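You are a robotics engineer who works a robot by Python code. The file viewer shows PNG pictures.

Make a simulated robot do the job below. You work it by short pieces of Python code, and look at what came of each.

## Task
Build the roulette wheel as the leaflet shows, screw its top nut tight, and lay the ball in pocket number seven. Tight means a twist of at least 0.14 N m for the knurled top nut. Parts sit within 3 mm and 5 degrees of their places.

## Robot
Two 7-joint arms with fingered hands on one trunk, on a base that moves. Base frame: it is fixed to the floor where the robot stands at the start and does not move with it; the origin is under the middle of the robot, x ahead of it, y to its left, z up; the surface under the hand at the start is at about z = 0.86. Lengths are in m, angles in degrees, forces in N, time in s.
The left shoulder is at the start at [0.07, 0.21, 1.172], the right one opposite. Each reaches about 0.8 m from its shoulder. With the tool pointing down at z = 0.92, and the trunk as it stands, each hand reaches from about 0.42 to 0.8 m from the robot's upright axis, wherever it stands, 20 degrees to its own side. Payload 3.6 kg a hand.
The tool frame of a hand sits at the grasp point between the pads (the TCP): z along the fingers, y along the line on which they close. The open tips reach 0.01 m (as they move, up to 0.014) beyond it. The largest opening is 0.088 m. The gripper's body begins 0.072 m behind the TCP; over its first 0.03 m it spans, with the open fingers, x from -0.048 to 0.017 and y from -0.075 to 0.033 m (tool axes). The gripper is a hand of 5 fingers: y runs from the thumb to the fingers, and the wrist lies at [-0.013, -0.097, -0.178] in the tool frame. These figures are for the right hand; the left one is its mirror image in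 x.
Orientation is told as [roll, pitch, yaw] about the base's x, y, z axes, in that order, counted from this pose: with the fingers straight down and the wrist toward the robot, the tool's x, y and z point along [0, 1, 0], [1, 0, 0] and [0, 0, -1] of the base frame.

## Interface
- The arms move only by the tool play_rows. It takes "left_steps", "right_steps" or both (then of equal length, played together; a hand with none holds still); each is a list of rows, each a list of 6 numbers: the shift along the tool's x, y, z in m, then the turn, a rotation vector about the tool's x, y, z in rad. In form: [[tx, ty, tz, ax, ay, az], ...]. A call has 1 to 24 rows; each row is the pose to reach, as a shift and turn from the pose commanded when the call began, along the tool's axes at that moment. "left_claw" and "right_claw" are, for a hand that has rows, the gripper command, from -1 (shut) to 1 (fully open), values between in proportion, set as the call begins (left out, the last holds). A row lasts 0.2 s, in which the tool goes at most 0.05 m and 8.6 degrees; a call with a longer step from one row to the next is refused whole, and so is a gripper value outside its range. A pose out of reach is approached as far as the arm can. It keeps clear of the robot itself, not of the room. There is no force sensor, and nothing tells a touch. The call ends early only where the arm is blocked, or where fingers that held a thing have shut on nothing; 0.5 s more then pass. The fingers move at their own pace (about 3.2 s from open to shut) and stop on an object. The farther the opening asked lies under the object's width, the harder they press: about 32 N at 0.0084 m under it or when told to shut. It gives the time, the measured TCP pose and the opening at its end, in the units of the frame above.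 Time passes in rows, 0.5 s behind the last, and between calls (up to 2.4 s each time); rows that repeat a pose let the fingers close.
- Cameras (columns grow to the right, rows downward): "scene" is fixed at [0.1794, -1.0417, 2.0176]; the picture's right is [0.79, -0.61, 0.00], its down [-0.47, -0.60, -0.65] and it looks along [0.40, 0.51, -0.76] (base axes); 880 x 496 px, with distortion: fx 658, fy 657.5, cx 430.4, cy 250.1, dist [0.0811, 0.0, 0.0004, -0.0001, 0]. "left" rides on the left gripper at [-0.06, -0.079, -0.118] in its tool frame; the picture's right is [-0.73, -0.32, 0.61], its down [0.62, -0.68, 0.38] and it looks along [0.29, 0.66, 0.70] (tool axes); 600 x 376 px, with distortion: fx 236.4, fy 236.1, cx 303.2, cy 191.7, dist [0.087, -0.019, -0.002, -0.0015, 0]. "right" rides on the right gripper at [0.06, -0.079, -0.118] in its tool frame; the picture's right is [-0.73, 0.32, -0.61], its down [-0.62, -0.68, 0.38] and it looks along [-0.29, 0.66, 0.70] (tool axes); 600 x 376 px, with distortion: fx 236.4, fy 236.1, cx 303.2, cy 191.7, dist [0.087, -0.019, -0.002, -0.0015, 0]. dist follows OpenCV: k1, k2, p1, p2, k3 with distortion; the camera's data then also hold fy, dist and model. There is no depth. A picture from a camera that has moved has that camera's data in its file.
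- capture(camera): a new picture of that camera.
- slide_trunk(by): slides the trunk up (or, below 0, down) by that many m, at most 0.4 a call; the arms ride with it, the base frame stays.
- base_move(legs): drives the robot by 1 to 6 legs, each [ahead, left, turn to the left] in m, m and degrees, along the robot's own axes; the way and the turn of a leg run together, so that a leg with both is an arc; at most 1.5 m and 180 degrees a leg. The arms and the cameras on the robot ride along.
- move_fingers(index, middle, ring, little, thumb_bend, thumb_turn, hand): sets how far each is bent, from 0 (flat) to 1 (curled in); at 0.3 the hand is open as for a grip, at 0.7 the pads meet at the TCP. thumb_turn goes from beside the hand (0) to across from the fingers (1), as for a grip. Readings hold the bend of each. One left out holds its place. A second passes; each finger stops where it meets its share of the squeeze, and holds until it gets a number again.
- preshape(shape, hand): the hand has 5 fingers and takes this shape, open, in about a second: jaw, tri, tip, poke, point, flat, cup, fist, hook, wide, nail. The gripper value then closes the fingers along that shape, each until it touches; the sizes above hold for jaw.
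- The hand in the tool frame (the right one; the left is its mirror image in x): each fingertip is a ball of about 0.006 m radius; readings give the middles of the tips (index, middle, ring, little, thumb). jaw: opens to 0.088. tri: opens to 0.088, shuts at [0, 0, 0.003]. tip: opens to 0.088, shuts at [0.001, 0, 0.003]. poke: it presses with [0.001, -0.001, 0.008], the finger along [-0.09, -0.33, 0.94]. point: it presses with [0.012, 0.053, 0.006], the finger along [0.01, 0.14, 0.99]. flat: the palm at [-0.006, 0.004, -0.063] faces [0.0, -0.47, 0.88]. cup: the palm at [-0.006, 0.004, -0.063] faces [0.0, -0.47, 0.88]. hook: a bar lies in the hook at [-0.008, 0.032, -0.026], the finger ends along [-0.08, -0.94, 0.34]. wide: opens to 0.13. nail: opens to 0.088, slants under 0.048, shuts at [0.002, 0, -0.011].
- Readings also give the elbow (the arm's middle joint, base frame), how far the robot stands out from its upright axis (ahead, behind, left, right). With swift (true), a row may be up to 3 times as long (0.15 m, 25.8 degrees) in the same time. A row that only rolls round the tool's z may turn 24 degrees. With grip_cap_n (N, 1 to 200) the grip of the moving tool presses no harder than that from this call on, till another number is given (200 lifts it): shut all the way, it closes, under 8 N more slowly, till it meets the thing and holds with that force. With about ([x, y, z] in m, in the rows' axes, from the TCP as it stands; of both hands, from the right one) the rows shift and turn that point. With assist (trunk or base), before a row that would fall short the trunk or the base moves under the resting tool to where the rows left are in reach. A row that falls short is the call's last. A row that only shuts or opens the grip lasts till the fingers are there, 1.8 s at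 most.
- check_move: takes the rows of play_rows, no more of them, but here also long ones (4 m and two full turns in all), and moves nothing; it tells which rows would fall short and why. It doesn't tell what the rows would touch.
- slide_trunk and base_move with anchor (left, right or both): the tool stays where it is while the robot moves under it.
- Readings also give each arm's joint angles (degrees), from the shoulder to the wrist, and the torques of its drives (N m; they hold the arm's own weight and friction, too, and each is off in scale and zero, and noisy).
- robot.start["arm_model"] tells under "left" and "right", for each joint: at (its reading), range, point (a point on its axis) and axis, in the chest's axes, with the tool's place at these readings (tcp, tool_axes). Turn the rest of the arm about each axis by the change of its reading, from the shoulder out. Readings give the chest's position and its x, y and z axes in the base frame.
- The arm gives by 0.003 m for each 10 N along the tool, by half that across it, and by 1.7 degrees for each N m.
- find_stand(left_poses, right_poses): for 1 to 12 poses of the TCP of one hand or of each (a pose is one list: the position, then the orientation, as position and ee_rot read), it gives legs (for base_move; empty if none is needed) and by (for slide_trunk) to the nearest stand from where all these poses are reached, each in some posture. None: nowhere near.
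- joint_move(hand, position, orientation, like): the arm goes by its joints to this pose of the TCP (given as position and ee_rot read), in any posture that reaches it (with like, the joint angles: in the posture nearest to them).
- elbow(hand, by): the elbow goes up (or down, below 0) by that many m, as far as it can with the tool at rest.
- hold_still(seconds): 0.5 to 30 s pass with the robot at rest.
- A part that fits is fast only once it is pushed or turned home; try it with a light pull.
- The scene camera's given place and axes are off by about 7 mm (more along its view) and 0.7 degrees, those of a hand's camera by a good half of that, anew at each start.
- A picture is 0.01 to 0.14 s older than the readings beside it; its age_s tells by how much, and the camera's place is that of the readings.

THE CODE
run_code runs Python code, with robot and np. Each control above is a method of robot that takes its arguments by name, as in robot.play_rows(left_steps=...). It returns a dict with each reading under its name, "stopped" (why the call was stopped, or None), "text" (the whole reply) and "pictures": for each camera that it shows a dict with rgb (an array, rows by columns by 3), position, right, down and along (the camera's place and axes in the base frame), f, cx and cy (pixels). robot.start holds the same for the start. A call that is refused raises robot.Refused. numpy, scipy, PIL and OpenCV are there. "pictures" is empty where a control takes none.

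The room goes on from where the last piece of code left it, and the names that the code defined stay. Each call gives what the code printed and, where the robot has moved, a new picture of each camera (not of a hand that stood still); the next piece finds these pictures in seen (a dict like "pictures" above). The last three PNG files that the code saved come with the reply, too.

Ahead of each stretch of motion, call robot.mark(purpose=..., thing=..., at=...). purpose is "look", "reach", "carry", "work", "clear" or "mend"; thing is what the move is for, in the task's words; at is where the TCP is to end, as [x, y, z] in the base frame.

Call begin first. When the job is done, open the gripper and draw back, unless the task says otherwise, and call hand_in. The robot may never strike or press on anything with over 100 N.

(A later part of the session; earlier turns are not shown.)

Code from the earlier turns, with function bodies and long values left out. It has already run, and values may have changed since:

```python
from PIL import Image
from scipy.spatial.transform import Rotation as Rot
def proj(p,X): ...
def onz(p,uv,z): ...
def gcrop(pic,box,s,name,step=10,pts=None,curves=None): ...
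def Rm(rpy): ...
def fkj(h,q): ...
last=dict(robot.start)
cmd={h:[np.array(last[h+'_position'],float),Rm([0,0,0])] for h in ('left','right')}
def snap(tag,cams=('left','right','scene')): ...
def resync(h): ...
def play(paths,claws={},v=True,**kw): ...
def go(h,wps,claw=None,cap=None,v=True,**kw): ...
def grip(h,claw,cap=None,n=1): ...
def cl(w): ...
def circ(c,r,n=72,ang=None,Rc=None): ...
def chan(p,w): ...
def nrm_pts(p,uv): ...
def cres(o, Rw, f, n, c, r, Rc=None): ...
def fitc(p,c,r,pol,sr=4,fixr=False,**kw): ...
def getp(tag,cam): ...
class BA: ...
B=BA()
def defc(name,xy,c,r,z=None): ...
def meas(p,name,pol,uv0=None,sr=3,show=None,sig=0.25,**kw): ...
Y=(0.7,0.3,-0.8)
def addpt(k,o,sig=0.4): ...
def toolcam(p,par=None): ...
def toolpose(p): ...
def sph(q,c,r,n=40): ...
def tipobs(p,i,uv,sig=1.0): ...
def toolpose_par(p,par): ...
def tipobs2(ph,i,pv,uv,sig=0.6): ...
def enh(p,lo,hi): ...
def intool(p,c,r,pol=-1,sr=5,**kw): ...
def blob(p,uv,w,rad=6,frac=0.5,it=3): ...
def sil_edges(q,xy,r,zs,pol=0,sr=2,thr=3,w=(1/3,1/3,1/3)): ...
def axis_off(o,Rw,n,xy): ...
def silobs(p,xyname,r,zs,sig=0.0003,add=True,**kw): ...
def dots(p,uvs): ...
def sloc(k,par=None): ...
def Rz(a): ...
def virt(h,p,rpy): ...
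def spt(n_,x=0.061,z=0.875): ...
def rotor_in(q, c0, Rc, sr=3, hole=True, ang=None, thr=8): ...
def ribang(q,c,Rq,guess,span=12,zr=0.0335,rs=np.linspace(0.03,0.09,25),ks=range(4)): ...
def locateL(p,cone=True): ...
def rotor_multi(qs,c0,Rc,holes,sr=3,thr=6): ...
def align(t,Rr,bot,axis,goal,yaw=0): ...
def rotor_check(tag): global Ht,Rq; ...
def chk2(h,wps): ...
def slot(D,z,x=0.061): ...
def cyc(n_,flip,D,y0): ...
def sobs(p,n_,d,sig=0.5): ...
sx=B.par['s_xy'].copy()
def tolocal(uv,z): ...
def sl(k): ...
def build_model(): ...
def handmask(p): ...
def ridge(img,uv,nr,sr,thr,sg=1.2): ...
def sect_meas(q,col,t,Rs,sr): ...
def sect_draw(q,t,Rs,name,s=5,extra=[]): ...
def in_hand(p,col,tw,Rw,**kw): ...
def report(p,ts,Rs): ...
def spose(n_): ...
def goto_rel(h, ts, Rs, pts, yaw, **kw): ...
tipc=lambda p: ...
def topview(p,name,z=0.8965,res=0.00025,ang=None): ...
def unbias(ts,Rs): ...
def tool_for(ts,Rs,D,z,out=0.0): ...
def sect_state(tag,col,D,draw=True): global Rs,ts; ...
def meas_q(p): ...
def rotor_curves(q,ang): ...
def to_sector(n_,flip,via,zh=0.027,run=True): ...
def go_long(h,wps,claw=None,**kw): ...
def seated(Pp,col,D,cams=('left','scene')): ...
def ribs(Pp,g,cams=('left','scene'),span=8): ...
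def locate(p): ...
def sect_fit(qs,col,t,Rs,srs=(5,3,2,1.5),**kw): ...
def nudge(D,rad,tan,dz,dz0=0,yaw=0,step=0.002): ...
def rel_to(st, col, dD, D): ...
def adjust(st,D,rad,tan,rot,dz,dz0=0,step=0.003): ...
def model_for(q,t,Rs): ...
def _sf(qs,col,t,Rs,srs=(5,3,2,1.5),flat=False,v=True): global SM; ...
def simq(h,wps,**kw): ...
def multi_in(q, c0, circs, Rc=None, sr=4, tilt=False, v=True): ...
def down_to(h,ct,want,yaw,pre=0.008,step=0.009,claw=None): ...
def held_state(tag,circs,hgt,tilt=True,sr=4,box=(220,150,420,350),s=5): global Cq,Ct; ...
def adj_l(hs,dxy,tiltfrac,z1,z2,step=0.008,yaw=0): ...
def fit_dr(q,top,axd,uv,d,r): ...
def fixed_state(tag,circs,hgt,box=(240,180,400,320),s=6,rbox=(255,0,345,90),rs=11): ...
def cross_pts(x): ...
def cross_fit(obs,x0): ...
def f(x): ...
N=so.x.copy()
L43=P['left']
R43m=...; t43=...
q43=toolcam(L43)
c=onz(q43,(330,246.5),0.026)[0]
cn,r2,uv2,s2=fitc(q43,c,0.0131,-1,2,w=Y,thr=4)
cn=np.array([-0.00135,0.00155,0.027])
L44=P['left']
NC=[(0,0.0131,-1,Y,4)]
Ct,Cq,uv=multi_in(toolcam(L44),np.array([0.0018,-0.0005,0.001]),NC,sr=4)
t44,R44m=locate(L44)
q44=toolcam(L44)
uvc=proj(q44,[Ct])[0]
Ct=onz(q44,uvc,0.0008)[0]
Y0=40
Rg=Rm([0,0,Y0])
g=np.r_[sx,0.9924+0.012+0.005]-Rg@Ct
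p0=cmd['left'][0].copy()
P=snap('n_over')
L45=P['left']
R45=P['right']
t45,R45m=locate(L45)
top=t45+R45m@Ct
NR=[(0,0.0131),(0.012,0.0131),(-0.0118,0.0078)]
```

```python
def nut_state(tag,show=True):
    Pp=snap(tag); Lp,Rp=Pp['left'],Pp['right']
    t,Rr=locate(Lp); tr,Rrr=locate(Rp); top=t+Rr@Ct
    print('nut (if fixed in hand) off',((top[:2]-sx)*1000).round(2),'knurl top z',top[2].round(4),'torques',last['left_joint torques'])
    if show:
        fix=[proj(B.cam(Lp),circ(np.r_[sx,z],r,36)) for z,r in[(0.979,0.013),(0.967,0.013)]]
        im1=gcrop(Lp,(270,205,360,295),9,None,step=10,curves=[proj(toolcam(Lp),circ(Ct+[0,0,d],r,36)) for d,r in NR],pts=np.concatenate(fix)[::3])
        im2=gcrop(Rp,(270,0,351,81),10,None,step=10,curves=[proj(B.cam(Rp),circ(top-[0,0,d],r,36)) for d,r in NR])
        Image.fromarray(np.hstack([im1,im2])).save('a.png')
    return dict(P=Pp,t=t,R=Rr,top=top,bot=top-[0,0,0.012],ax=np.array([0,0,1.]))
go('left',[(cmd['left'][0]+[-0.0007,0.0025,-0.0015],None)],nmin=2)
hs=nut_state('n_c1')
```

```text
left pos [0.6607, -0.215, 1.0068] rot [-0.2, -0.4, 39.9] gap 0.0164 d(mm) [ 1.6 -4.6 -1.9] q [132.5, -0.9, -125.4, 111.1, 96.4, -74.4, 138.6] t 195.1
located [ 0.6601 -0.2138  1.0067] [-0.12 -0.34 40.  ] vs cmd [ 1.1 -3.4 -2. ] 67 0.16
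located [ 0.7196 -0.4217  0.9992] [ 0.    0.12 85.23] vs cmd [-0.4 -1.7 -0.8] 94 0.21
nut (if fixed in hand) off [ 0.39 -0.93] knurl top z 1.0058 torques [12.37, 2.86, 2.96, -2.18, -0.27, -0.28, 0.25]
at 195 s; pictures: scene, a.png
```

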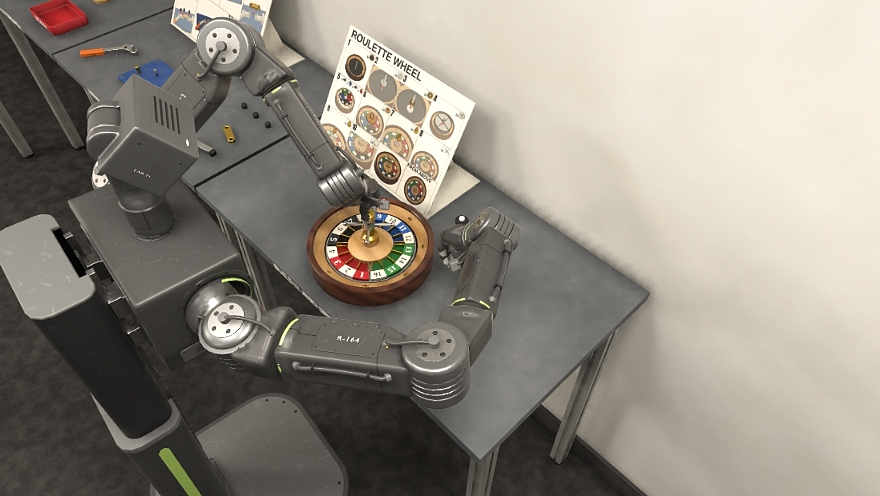

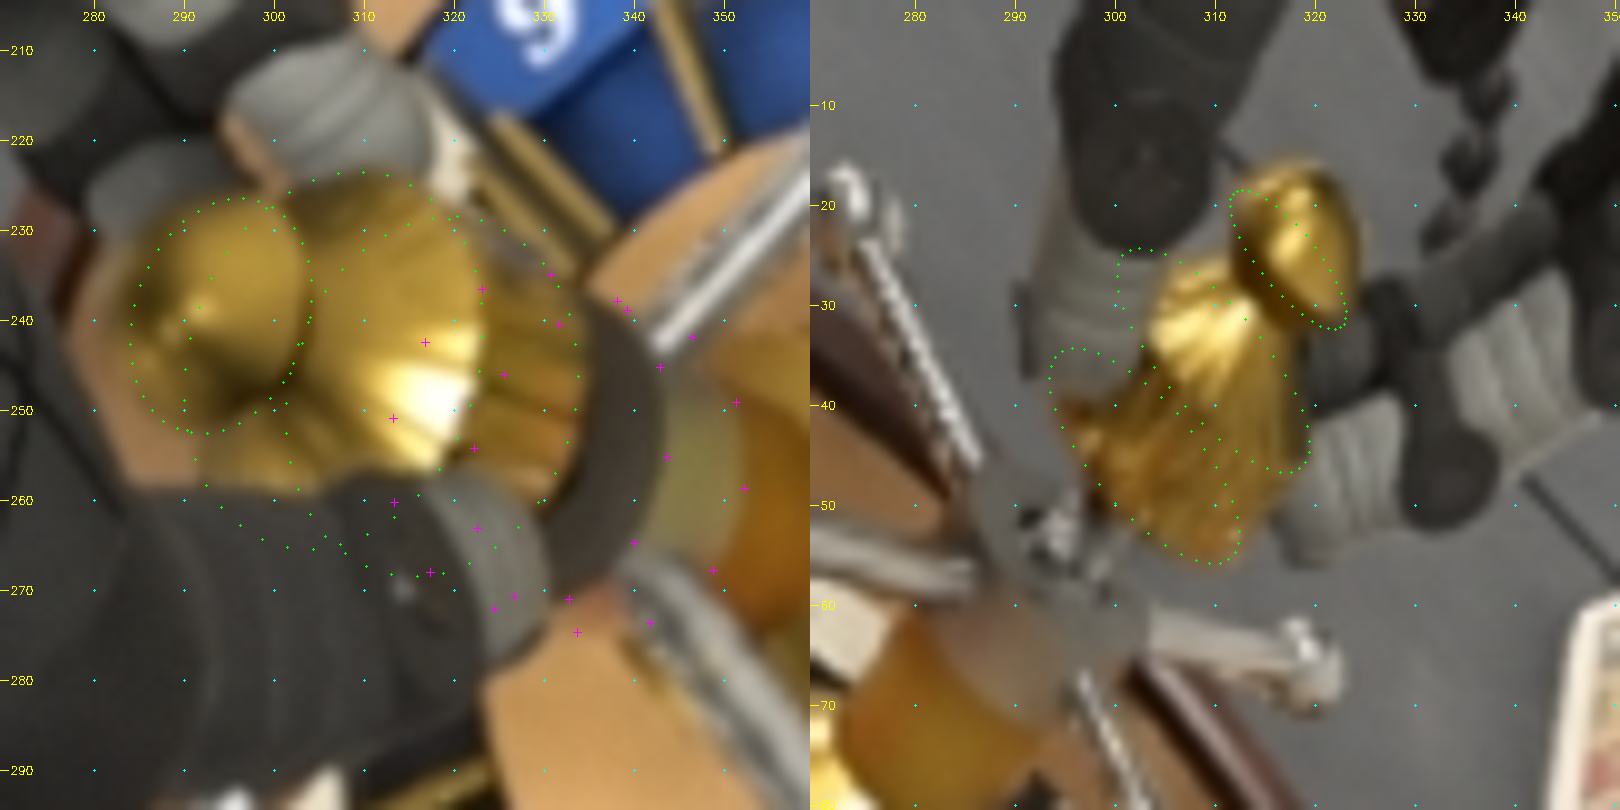

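```python
p=cmd['left'][0].copy()
go('left',[(p+[-0.0003,0.0007,-0.0008],None),(p+[-0.0003,0.0007,-0.005],None)],step=0.002,blend=0.0003)
hs=nut_state('n_c2')
```

```text
left pos [0.6598, -0.2118, 1.0029] rot [-0.2, -0.4, 39.9] gap 0.0163 d(mm) [ 1.  -2.1 -0.8] q [132.1, -0.8, -126.0, 111.5, 95.6, -74.0, 139.2] t 196.6
located [ 0.6604 -0.2112  1.0017] [-0.05 -0.37 40.1 ] vs cmd [ 1.7 -1.5 -2. ] 67 0.15
located [ 0.7195 -0.4219  0.9992] [-0.    0.11 85.23] vs cmd [-0.5 -1.9 -0.8] 94 0.2
nut (if fixed in hand) off [0.69 1.66] knurl top z 1.0009 torques [11.73, 3.1, 2.94, -2.49, -0.27, -0.43, 0.25]
at 197 s; pictures: scene, left, a.png
```

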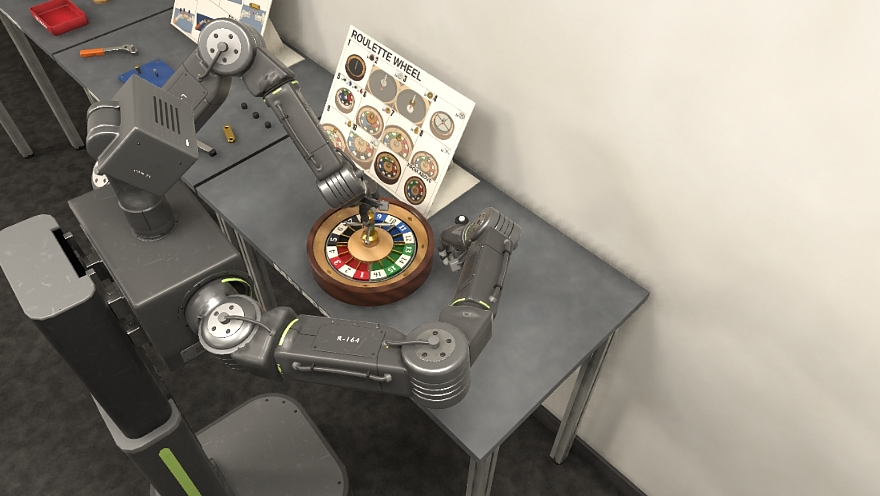

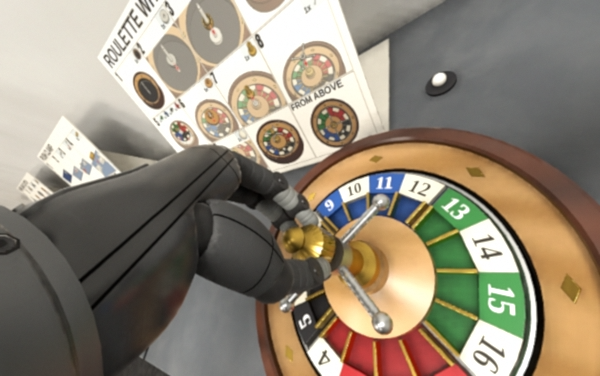

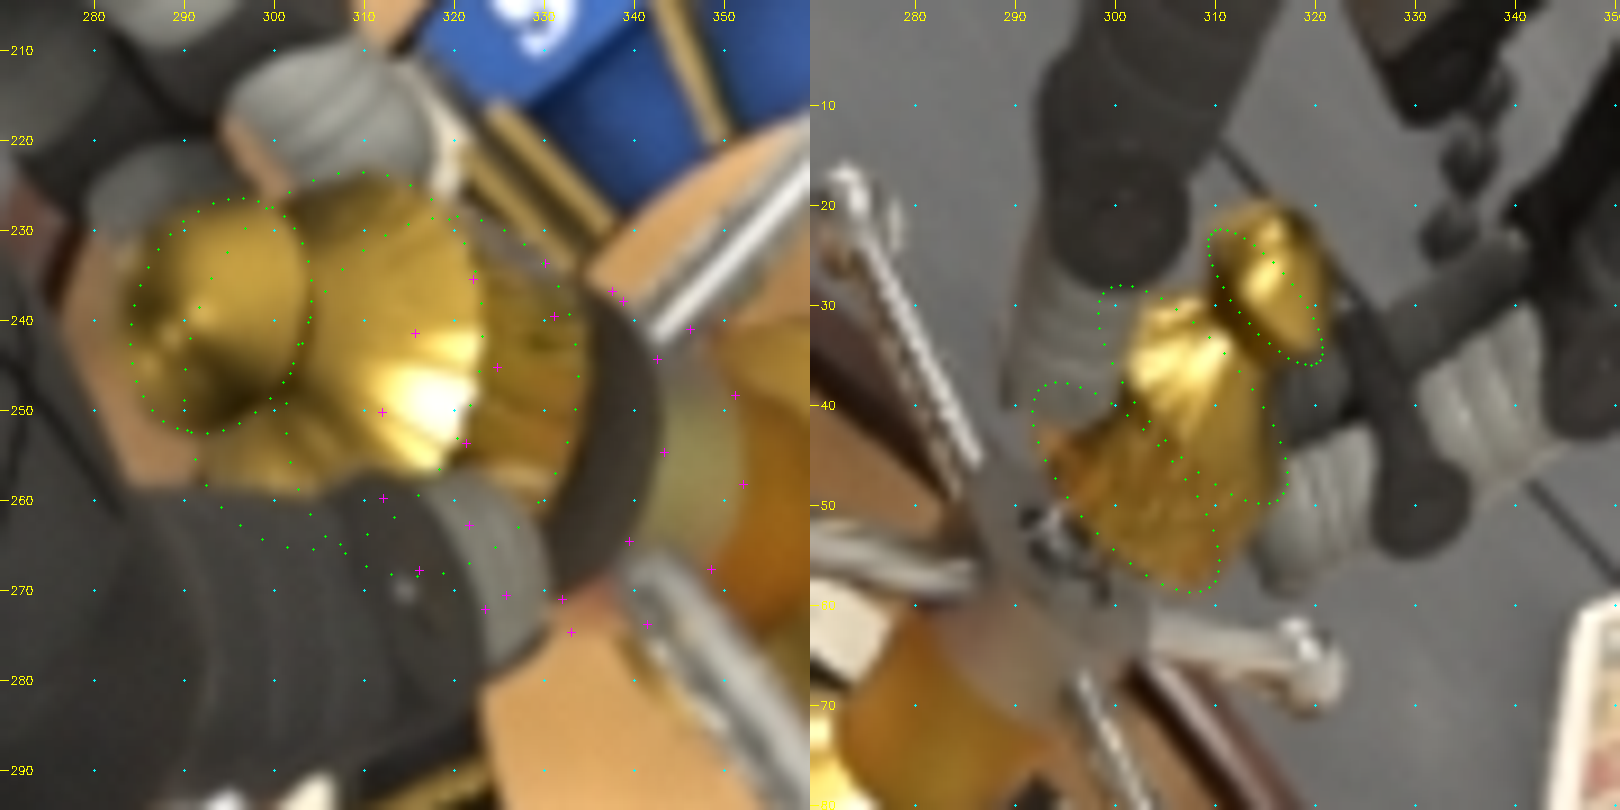

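```python
p=cmd['left'][0].copy()
go('left',[(p+[-0.0006,-0.0013,-0.0003],None),(p+[-0.0006,-0.0013,-0.002],None)],step=0.002,blend=0.0003)
hs=nut_state('n_c3')
```

```text
left pos [0.661, -0.2133, 1.0018] rot [-0.2, -0.4, 39.9] gap 0.0163 d(mm) [ 2.8 -2.3  0.1] q [131.9, -0.9, -126.0, 111.4, 95.6, -74.0, 139.3] t 197.3
located [ 0.6606 -0.2115  1.001 ] [-0.11 -0.31 40.02] vs cmd [ 2.5 -0.5 -0.7] 68 0.16
located [ 0.7195 -0.4218  0.9992] [-0.01  0.11 85.24] vs cmd [-0.5 -1.8 -0.8] 96 0.21
nut (if fixed in hand) off [0.89 1.41] knurl top z 1.0002 torques [11.49, 2.21, 2.8, -2.8, -0.35, -0.31, 0.29]
at 197 s; pictures: scene, a.png
```

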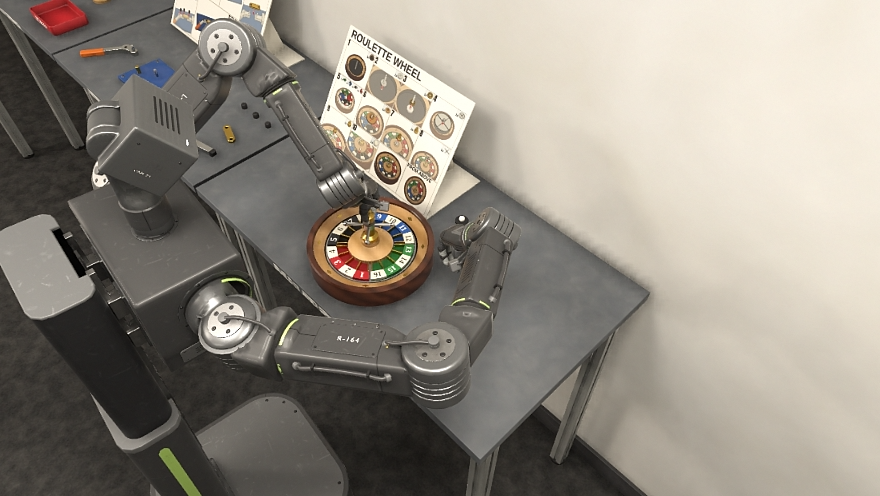

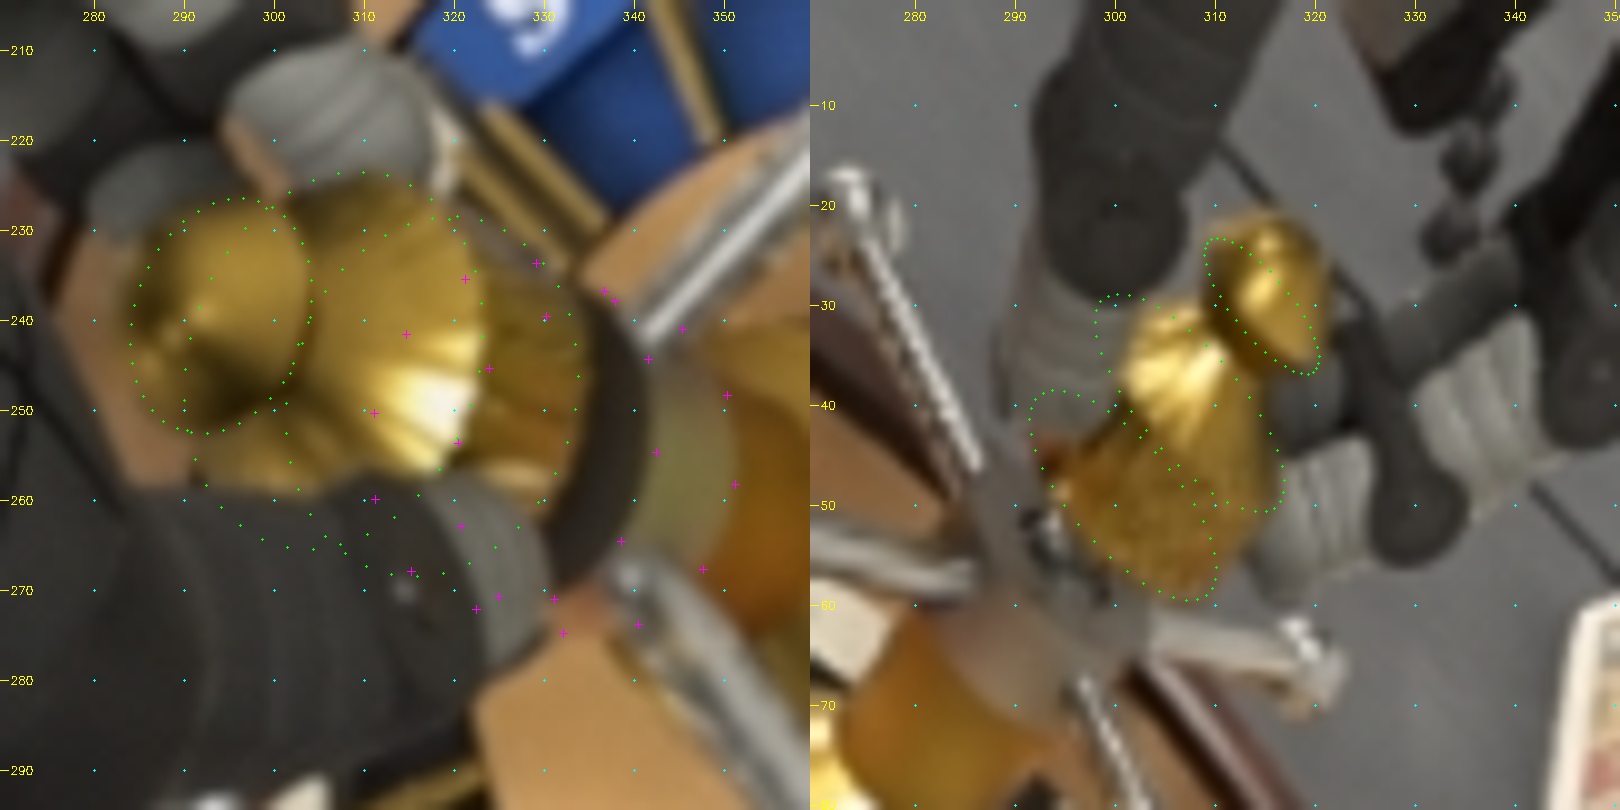

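```python
p=cmd['left'][0].copy()
go('left',[(p+[-0.0006,-0.0009,-0.0003],None),(p+[-0.0006,-0.0009,-0.0018],None)],step=0.002,blend=0.0003)
hs=nut_state('n_c4')
```

```text
left pos [0.6605, -0.2127, 1.0003] rot [0.0, -0.5, 39.9] gap 0.0163 d(mm) [ 2.9 -0.8  0.4] q [131.7, -1.3, -126.1, 111.3, 95.4, -74.0, 139.6] t 198.2
located [ 0.6602 -0.2121  0.9988] [-0.04 -0.41 40.02] vs cmd [ 2.6 -0.2 -1.1] 67 0.17
located [ 0.7195 -0.4214  0.9993] [-0.01  0.13 85.24] vs cmd [-0.5 -1.4 -0.7] 94 0.2
nut (if fixed in hand) off [0.41 0.78] knurl top z 0.998 torques [10.99, 1.37, 4.2, -2.56, -0.3, 0.42, 0.37]
at 198 s; pictures: scene, a.png
```

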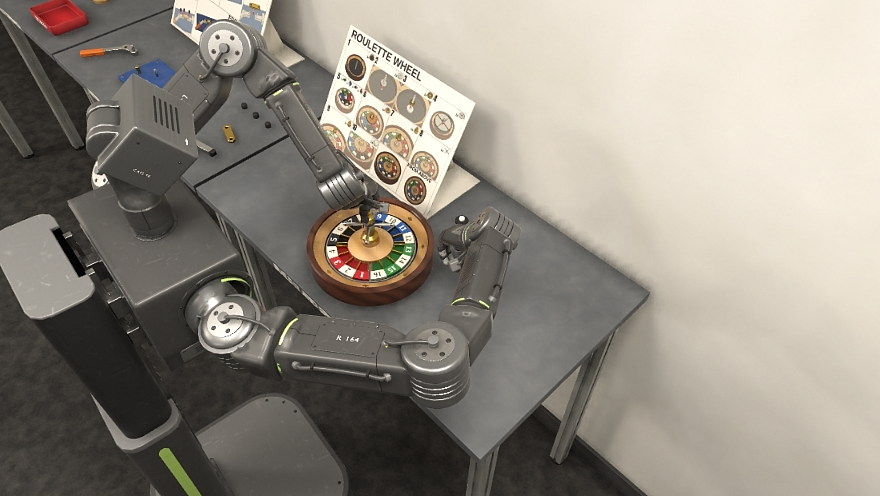

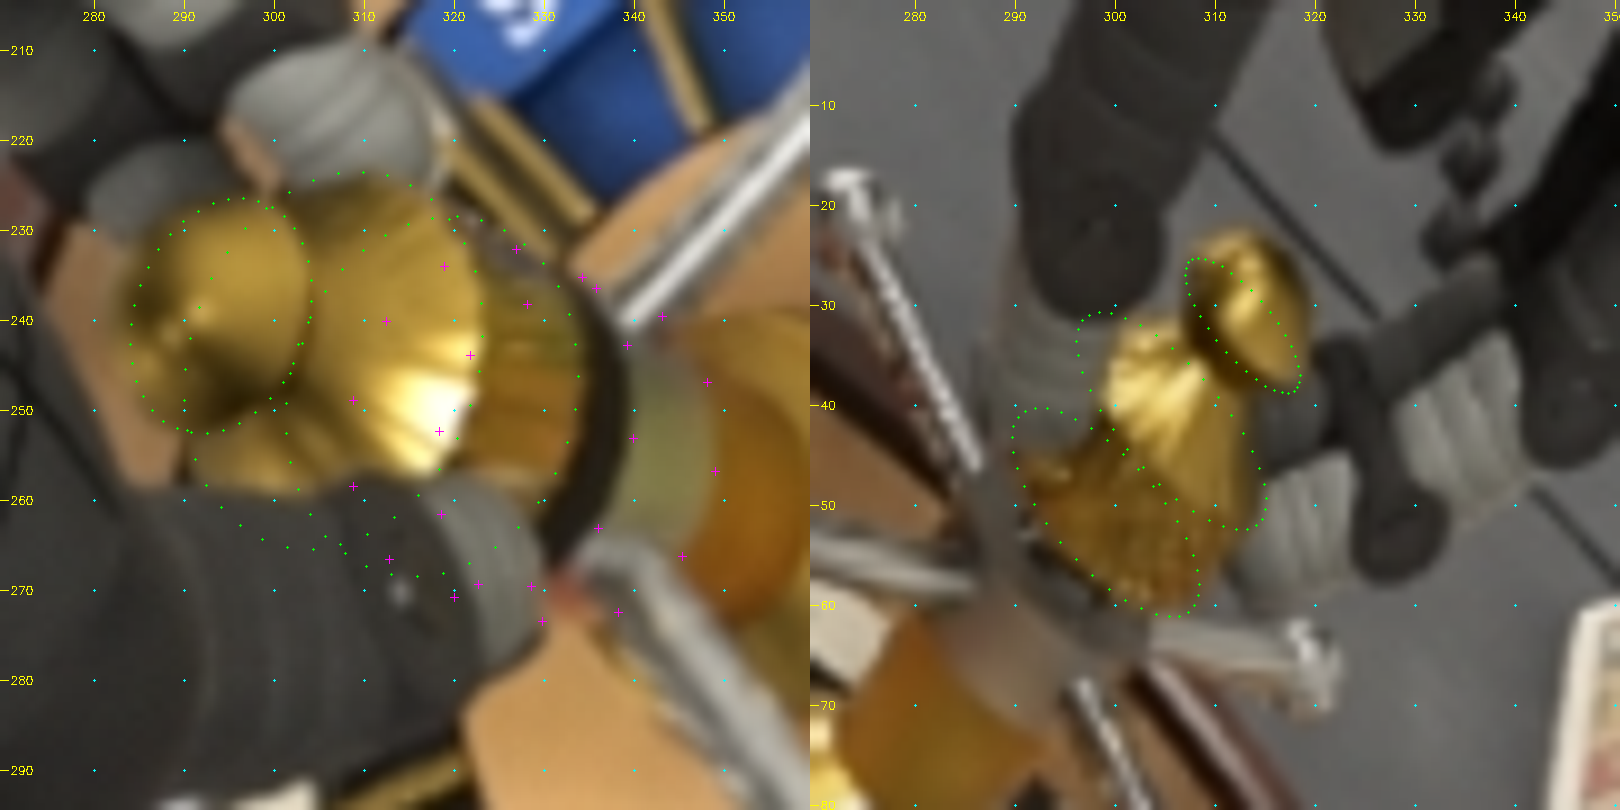

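```python
def jac(h,q):
    p0,R0=fkj(h,q)[:2]; J=np.zeros((6,7))
    for i in range(7):
        d=np.zeros(7); d[i]=0.01; p1,R1=fkj(h,np.array(q)+d)[:2]
        J[:3,i]=(p1-p0)/np.radians(0.01); J[3:,i]=Rot.from_matrix(R1@R0.T).as_rotvec()/np.radians(0.01)
    return J
def force(h,tau0,tau=None,q=None,mz=False):
    q=last[h+'_joint angles'] if q is None else q; tau=last[h+'_joint torques'] if tau is None else tau
    J=jac(h,q); w=1/np.array([0.4,0.4,0.25,0.25,0.06,0.06,0.04]); d=np.array(tau)-np.array(tau0)
    A=J[[0,1,2,5] if mz else [0,1,2]].T
    F=np.linalg.lstsq(A*w[:,None],d*w,rcond=None)[0]; print('hand pushes with',F.round(2),'res',(A@F-d).round(2)); return F
tau0=[12.37, 2.86, 2.96, -2.18, -0.27, -0.28, 0.25]
force('left',tau0); force('left',tau0,[11.49, 2.21, 2.8, -2.8, -0.35, -0.31, 0.29]); force('left',tau0,[11.73, 3.1, 2.94, -2.49, -0.27, -0.43, 0.25])
force('left',[12.47, -1.19, 6.18, -0.05, -0.13, 0.71, 0.27],[11.17, -1.68, 4.9, 0.28, -0.01, 0.34, 0.27],[98.1, 36.7, -104.4, 121.0, 67.7, -47.2, 38.8])
```

```text
hand pushes with [ 0.14 -3.41 -1.72] res [ 0.76  0.7  -0.24  0.24 -0.02  0.06 -0.07]
hand pushes with [ 1.07  0.12 -0.98] res [ 0.69  0.7  -0.17  0.47 -0.03  0.05 -0.02]
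hand pushes with [0.18 0.57 0.12] res [ 0.72 -0.1  -0.2   0.3  -0.01  0.03 -0.  ]
hand pushes with [-0.32  0.42 -3.26] res [ 0.03  0.47 -0.09 -0.18  0.04  0.04 -0.03]
at 198 s; pictures: none, as the robot has not moved
```

```python
Ct=np.array([0.0005,-0.0028,-0.0008]); AX=np.array([0.0005,-0.0028,0])
def twist(deg,dp=(0,0,0),rate=9,claw=None,cap=None,v=True,early=False):
    p0,R0=cmd['left']; c=p0+R0@AX; n=1
    while True:
        w=np.ones(n)
        if n>=3: w[0]=0.55; w[-1]=0.45
        if w.sum()*rate>=abs(deg)-1e-6: break
        n+=1
    us=np.cumsum(w)/w.sum(); path=[]
    for u in us:
        Ru=Rz(np.radians(deg*u))@R0; uu=min(1,u*3) if early else u; path.append((c+np.array(dp)*1e-3*uu-Ru@AX,Ru))
    return play({'left':path},{'left':claw},v,**({} if cap is None else {'grip_cap_n':cap}))
robot.mark(purpose='work',thing='top nut',at=[sx[0],sx[1],0.992])
twist(-60,(0,0.9,-1.5),rate=8,early=True)
hs=nut_state('n_t1')
```

```text
left pos [0.6587, -0.215, 0.9991] rot [0.2, -0.4, -19.8] gap 0.0167 d(mm) [ 1.2 -1.2  0.7] q [127.4, 20.3, -125.2, 125.5, 64.0, -50.4, 96.7] t 200.6
located [ 0.6598 -0.2144  0.9975] [  0.14  -0.39 -19.72] vs cmd [ 2.3 -0.5 -0.9] 68 0.2
located [ 0.7195 -0.4215  0.9992] [ 0.01  0.13 85.22] vs cmd [-0.5 -1.5 -0.8] 97 0.21
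nut (if fixed in hand) off [-0.31 -0.02] knurl top z 0.9983 torques [8.69, -1.35, 2.74, 0.84, 0.56, 0.71, 0.21]
at 201 s; pictures: scene, left, a.png
```

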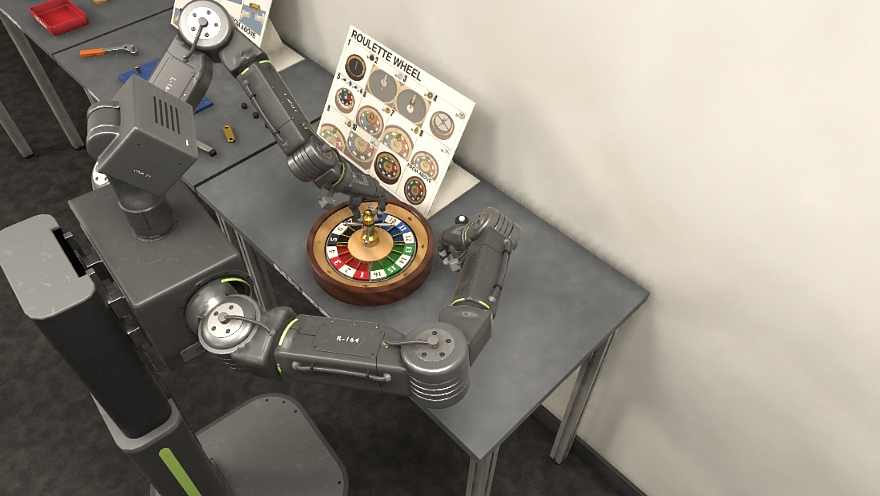

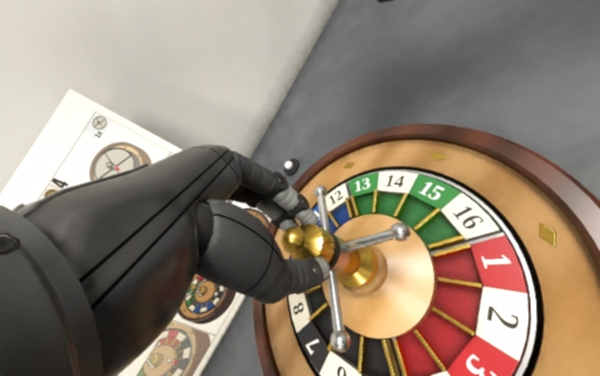

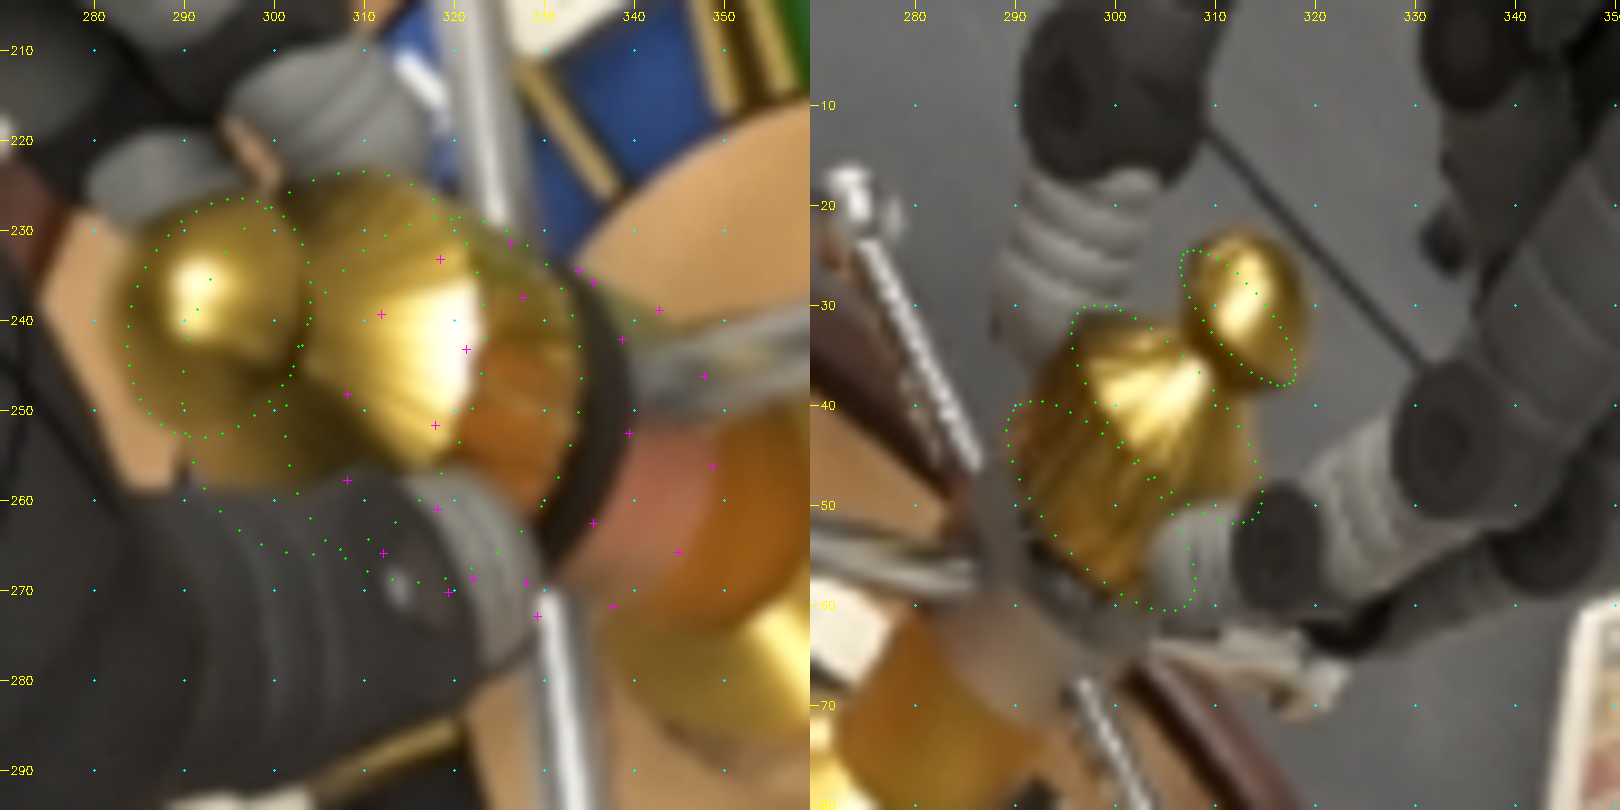

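```python
twist(-120,(0,0,-0.6),rate=9)
hs=nut_state('n_t2')
```

```text
left pos [0.6563, -0.2162, 0.9986] rot [0.5, 0.1, -139.6] gap 0.0158 d(mm) [ 3.7 -2.4  0.8] q [99.3, 22.9, -101.0, 87.3, 135.8, -76.2, -83.9] t 204.1
located [ 0.655  -0.2142  0.9974] [   0.36    0.14 -139.59] vs cmd [ 2.3 -0.4 -0.4] 59 0.24
located [ 0.7198 -0.4219  0.9991] [ 0.02  0.12 85.23] vs cmd [-0.2 -1.9 -0.9] 94 0.21
nut (if fixed in hand) off [-0.26  0.16] knurl top z 0.9982 torques [14.22, -0.8, 4.47, 0.35, 0.64, -0.6, 0.29]
at 204 s; pictures: scene, left, a.png
```

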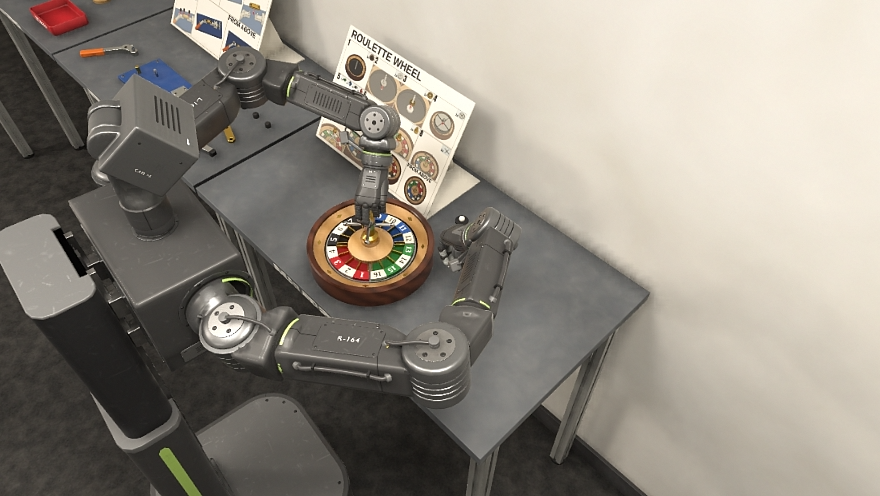

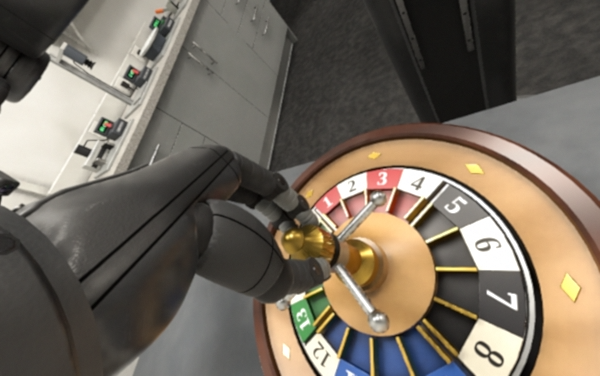

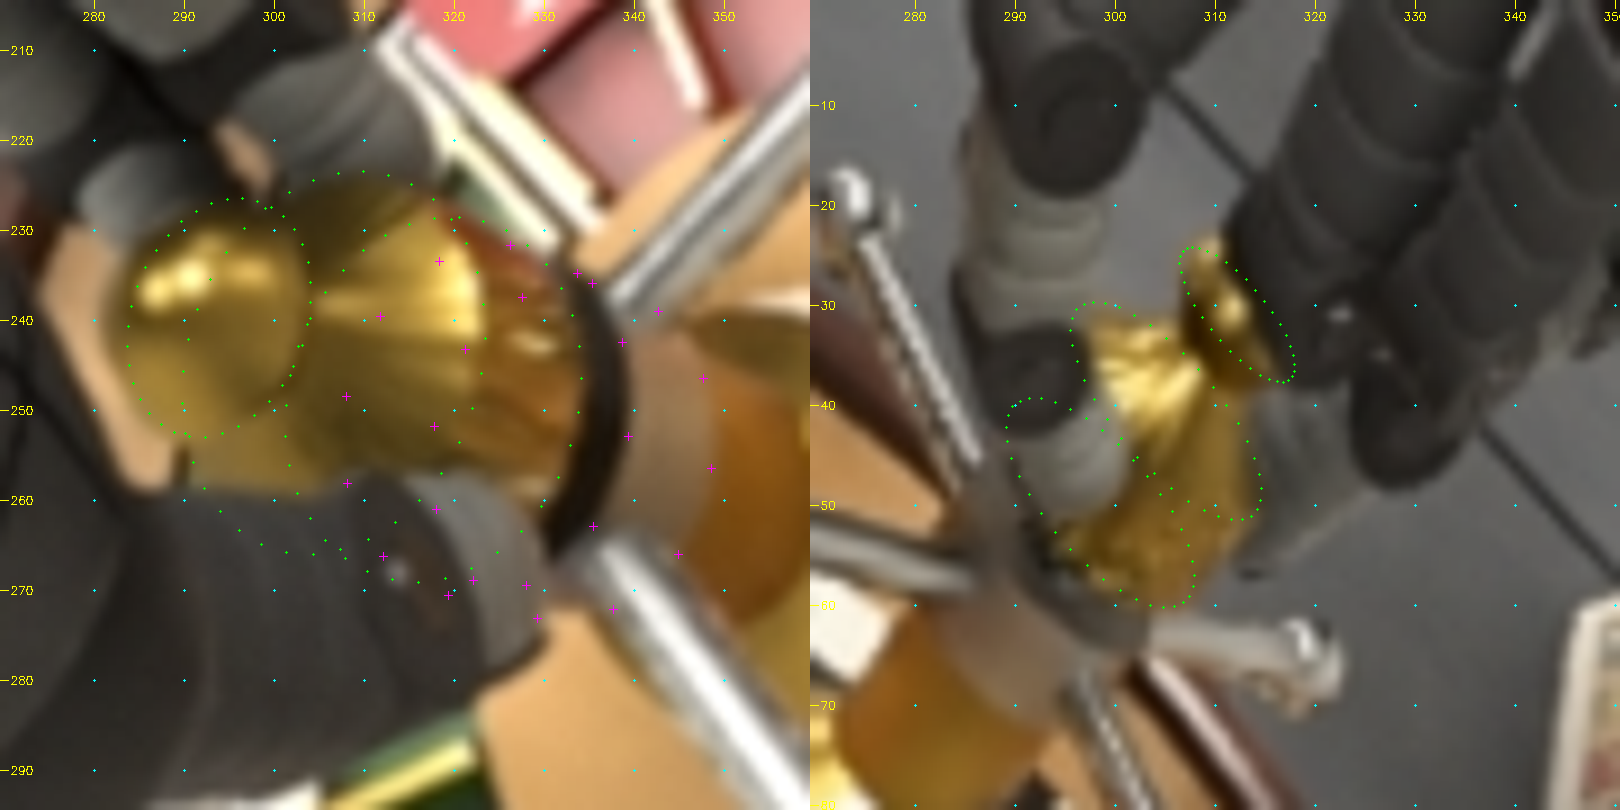

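```python
def twist(deg,dp=(0,0,0),rate=9,claw=None,cap=None,v=True,early=False):
    p0,R0=cmd['left']; c=p0+R0@AX; n=1
    while True:
        w=np.ones(n)
        if n>=3: w[0]=0.55; w[-1]=0.45
        if w.sum()*rate>=abs(deg)-1e-6: break
        n+=1
    us=np.cumsum(w)/w.sum(); path=[(p0.copy(),R0.copy())] if claw is not None else []
    for u in us:
        Ru=Rz(np.radians(deg*u))@R0; uu=min(1,u*3) if early else u; path.append((c+np.array(dp)*1e-3*uu-Ru@AX,Ru))
    return play({'left':path},{'left':claw},v,**({} if cap is None else {'grip_cap_n':cap}))
twist(190,(0,0,0),rate=17,claw=cl(0.040))
hs=nut_state('n_b1')
```

```text
left pos [0.6583, -0.2143, 0.9979] rot [-0.2, -0.4, 49.9] gap 0.0398 d(mm) [ 1.  -3.7  0.1] q [128.4, -1.7, -124.1, 107.7, 98.8, -80.5, 145.7] t 208.5
located [ 0.6591 -0.2114  0.9963] [-0.42 -0.31 49.99] vs cmd [ 1.8 -0.8 -1.5] 65 0.16
located [ 0.7196 -0.4215  0.9992] [-0.02  0.12 85.23] vs cmd [-0.4 -1.5 -0.8] 95 0.22
nut (if fixed in hand) off [-0.78 -0.26] knurl top z 0.9971 torques [11.59, 2.14, 3.27, -2.4, -0.07, -0.39, 0.25]
at 209 s; pictures: scene, left, a.png
```

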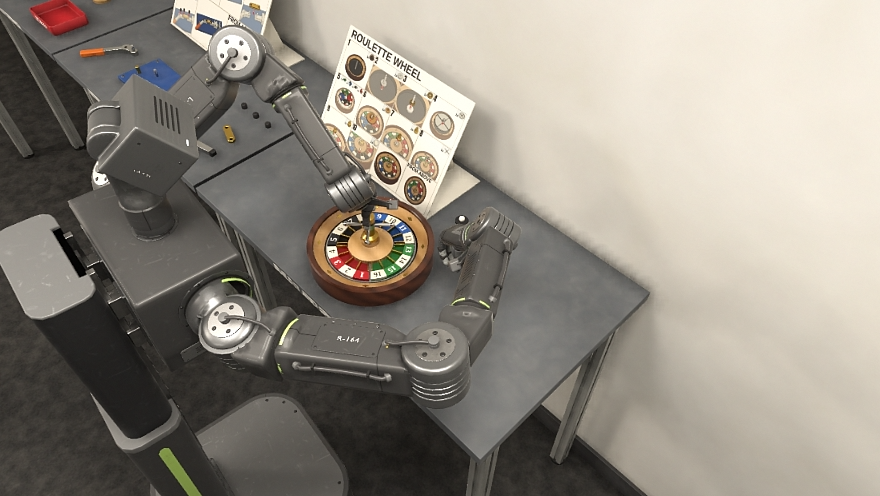

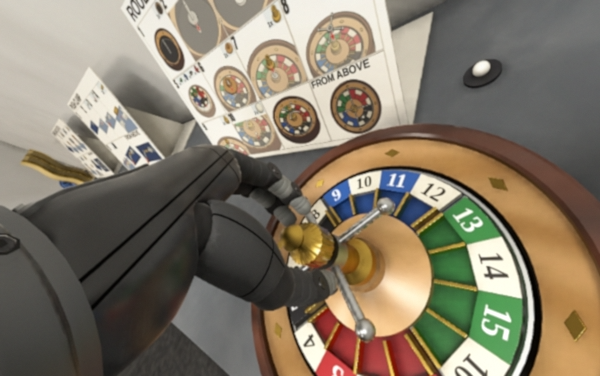

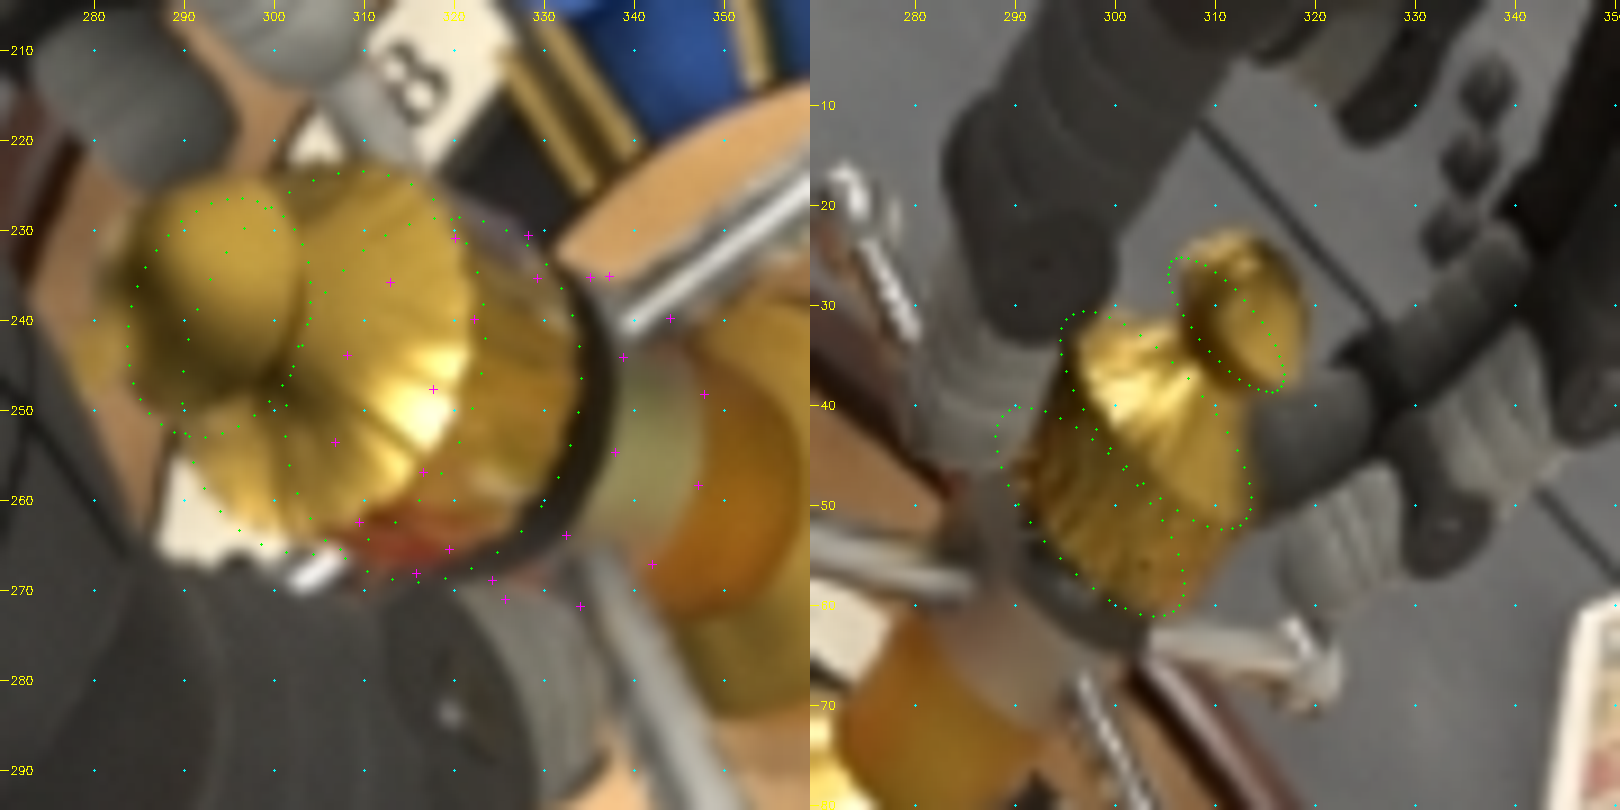

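```python
from scipy.ndimage import map_coordinates
def nut_top(tag):
    Rp=getp(tag,'right'); q=B.cam(getp('n_b1','right')); im=Rp['rgb'].astype(float); ye=(im[...,0]+im[...,1])/2-im[...,2]
    zs=np.arange(1.028,1.000,-0.0001); side=np.cross([0,0,1],np.r_[sx,1]-q['position']); side/=np.linalg.norm(side); out=[]
    for s_ in(-0.003,-0.002,-0.001,0,0.001,0.002,0.003):
        uv=proj(q,np.c_[np.tile(sx,(len(zs),1)),zs]+side*s_); pr=map_coordinates(ye,[uv[:,1],uv[:,0]],order=3)
        k=np.argmax(pr>40); out.append(zs[k])
    return round(float(np.mean(out)),5)
for tg in('n_c1','n_c2','n_c3','n_c4','n_t1','n_b1'): print(tg,nut_top(tg))
twist(-190,(0,0,-0.6),rate=10,claw=-1,cap=10)
hs=nut_state('n_t3')
```

```text
n_c1 1.0242
n_c2 1.0201
n_c3 1.01939
n_c4 1.01634
n_t1 1.01677
n_b1 1.01606
left pos [0.6561, -0.2167, 0.9967] rot [0.1, 0.0, -139.6] gap 0.0177 d(mm) [ 3.5 -2.9 -0.5] q [99.4, 22.6, -101.3, 87.2, 135.9, -76.2, -83.8] t 214.5
located [ 0.6552 -0.2149  0.995 ] [   0.04    0.16 -139.63] vs cmd [ 2.6 -1.1 -2.2] 61 0.24
located [ 0.7202 -0.4217  0.9988] [ 0.05  0.13 85.23] vs cmd [ 0.2 -1.7 -1.2] 97 0.2
nut (if fixed in hand) off [-0.03 -0.53] knurl top z 0.9959 torques [14.72, -1.7, 5.61, 0.96, 1.49, -0.58, 0.36]
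at 215 s; pictures: scene, left, a.png
```

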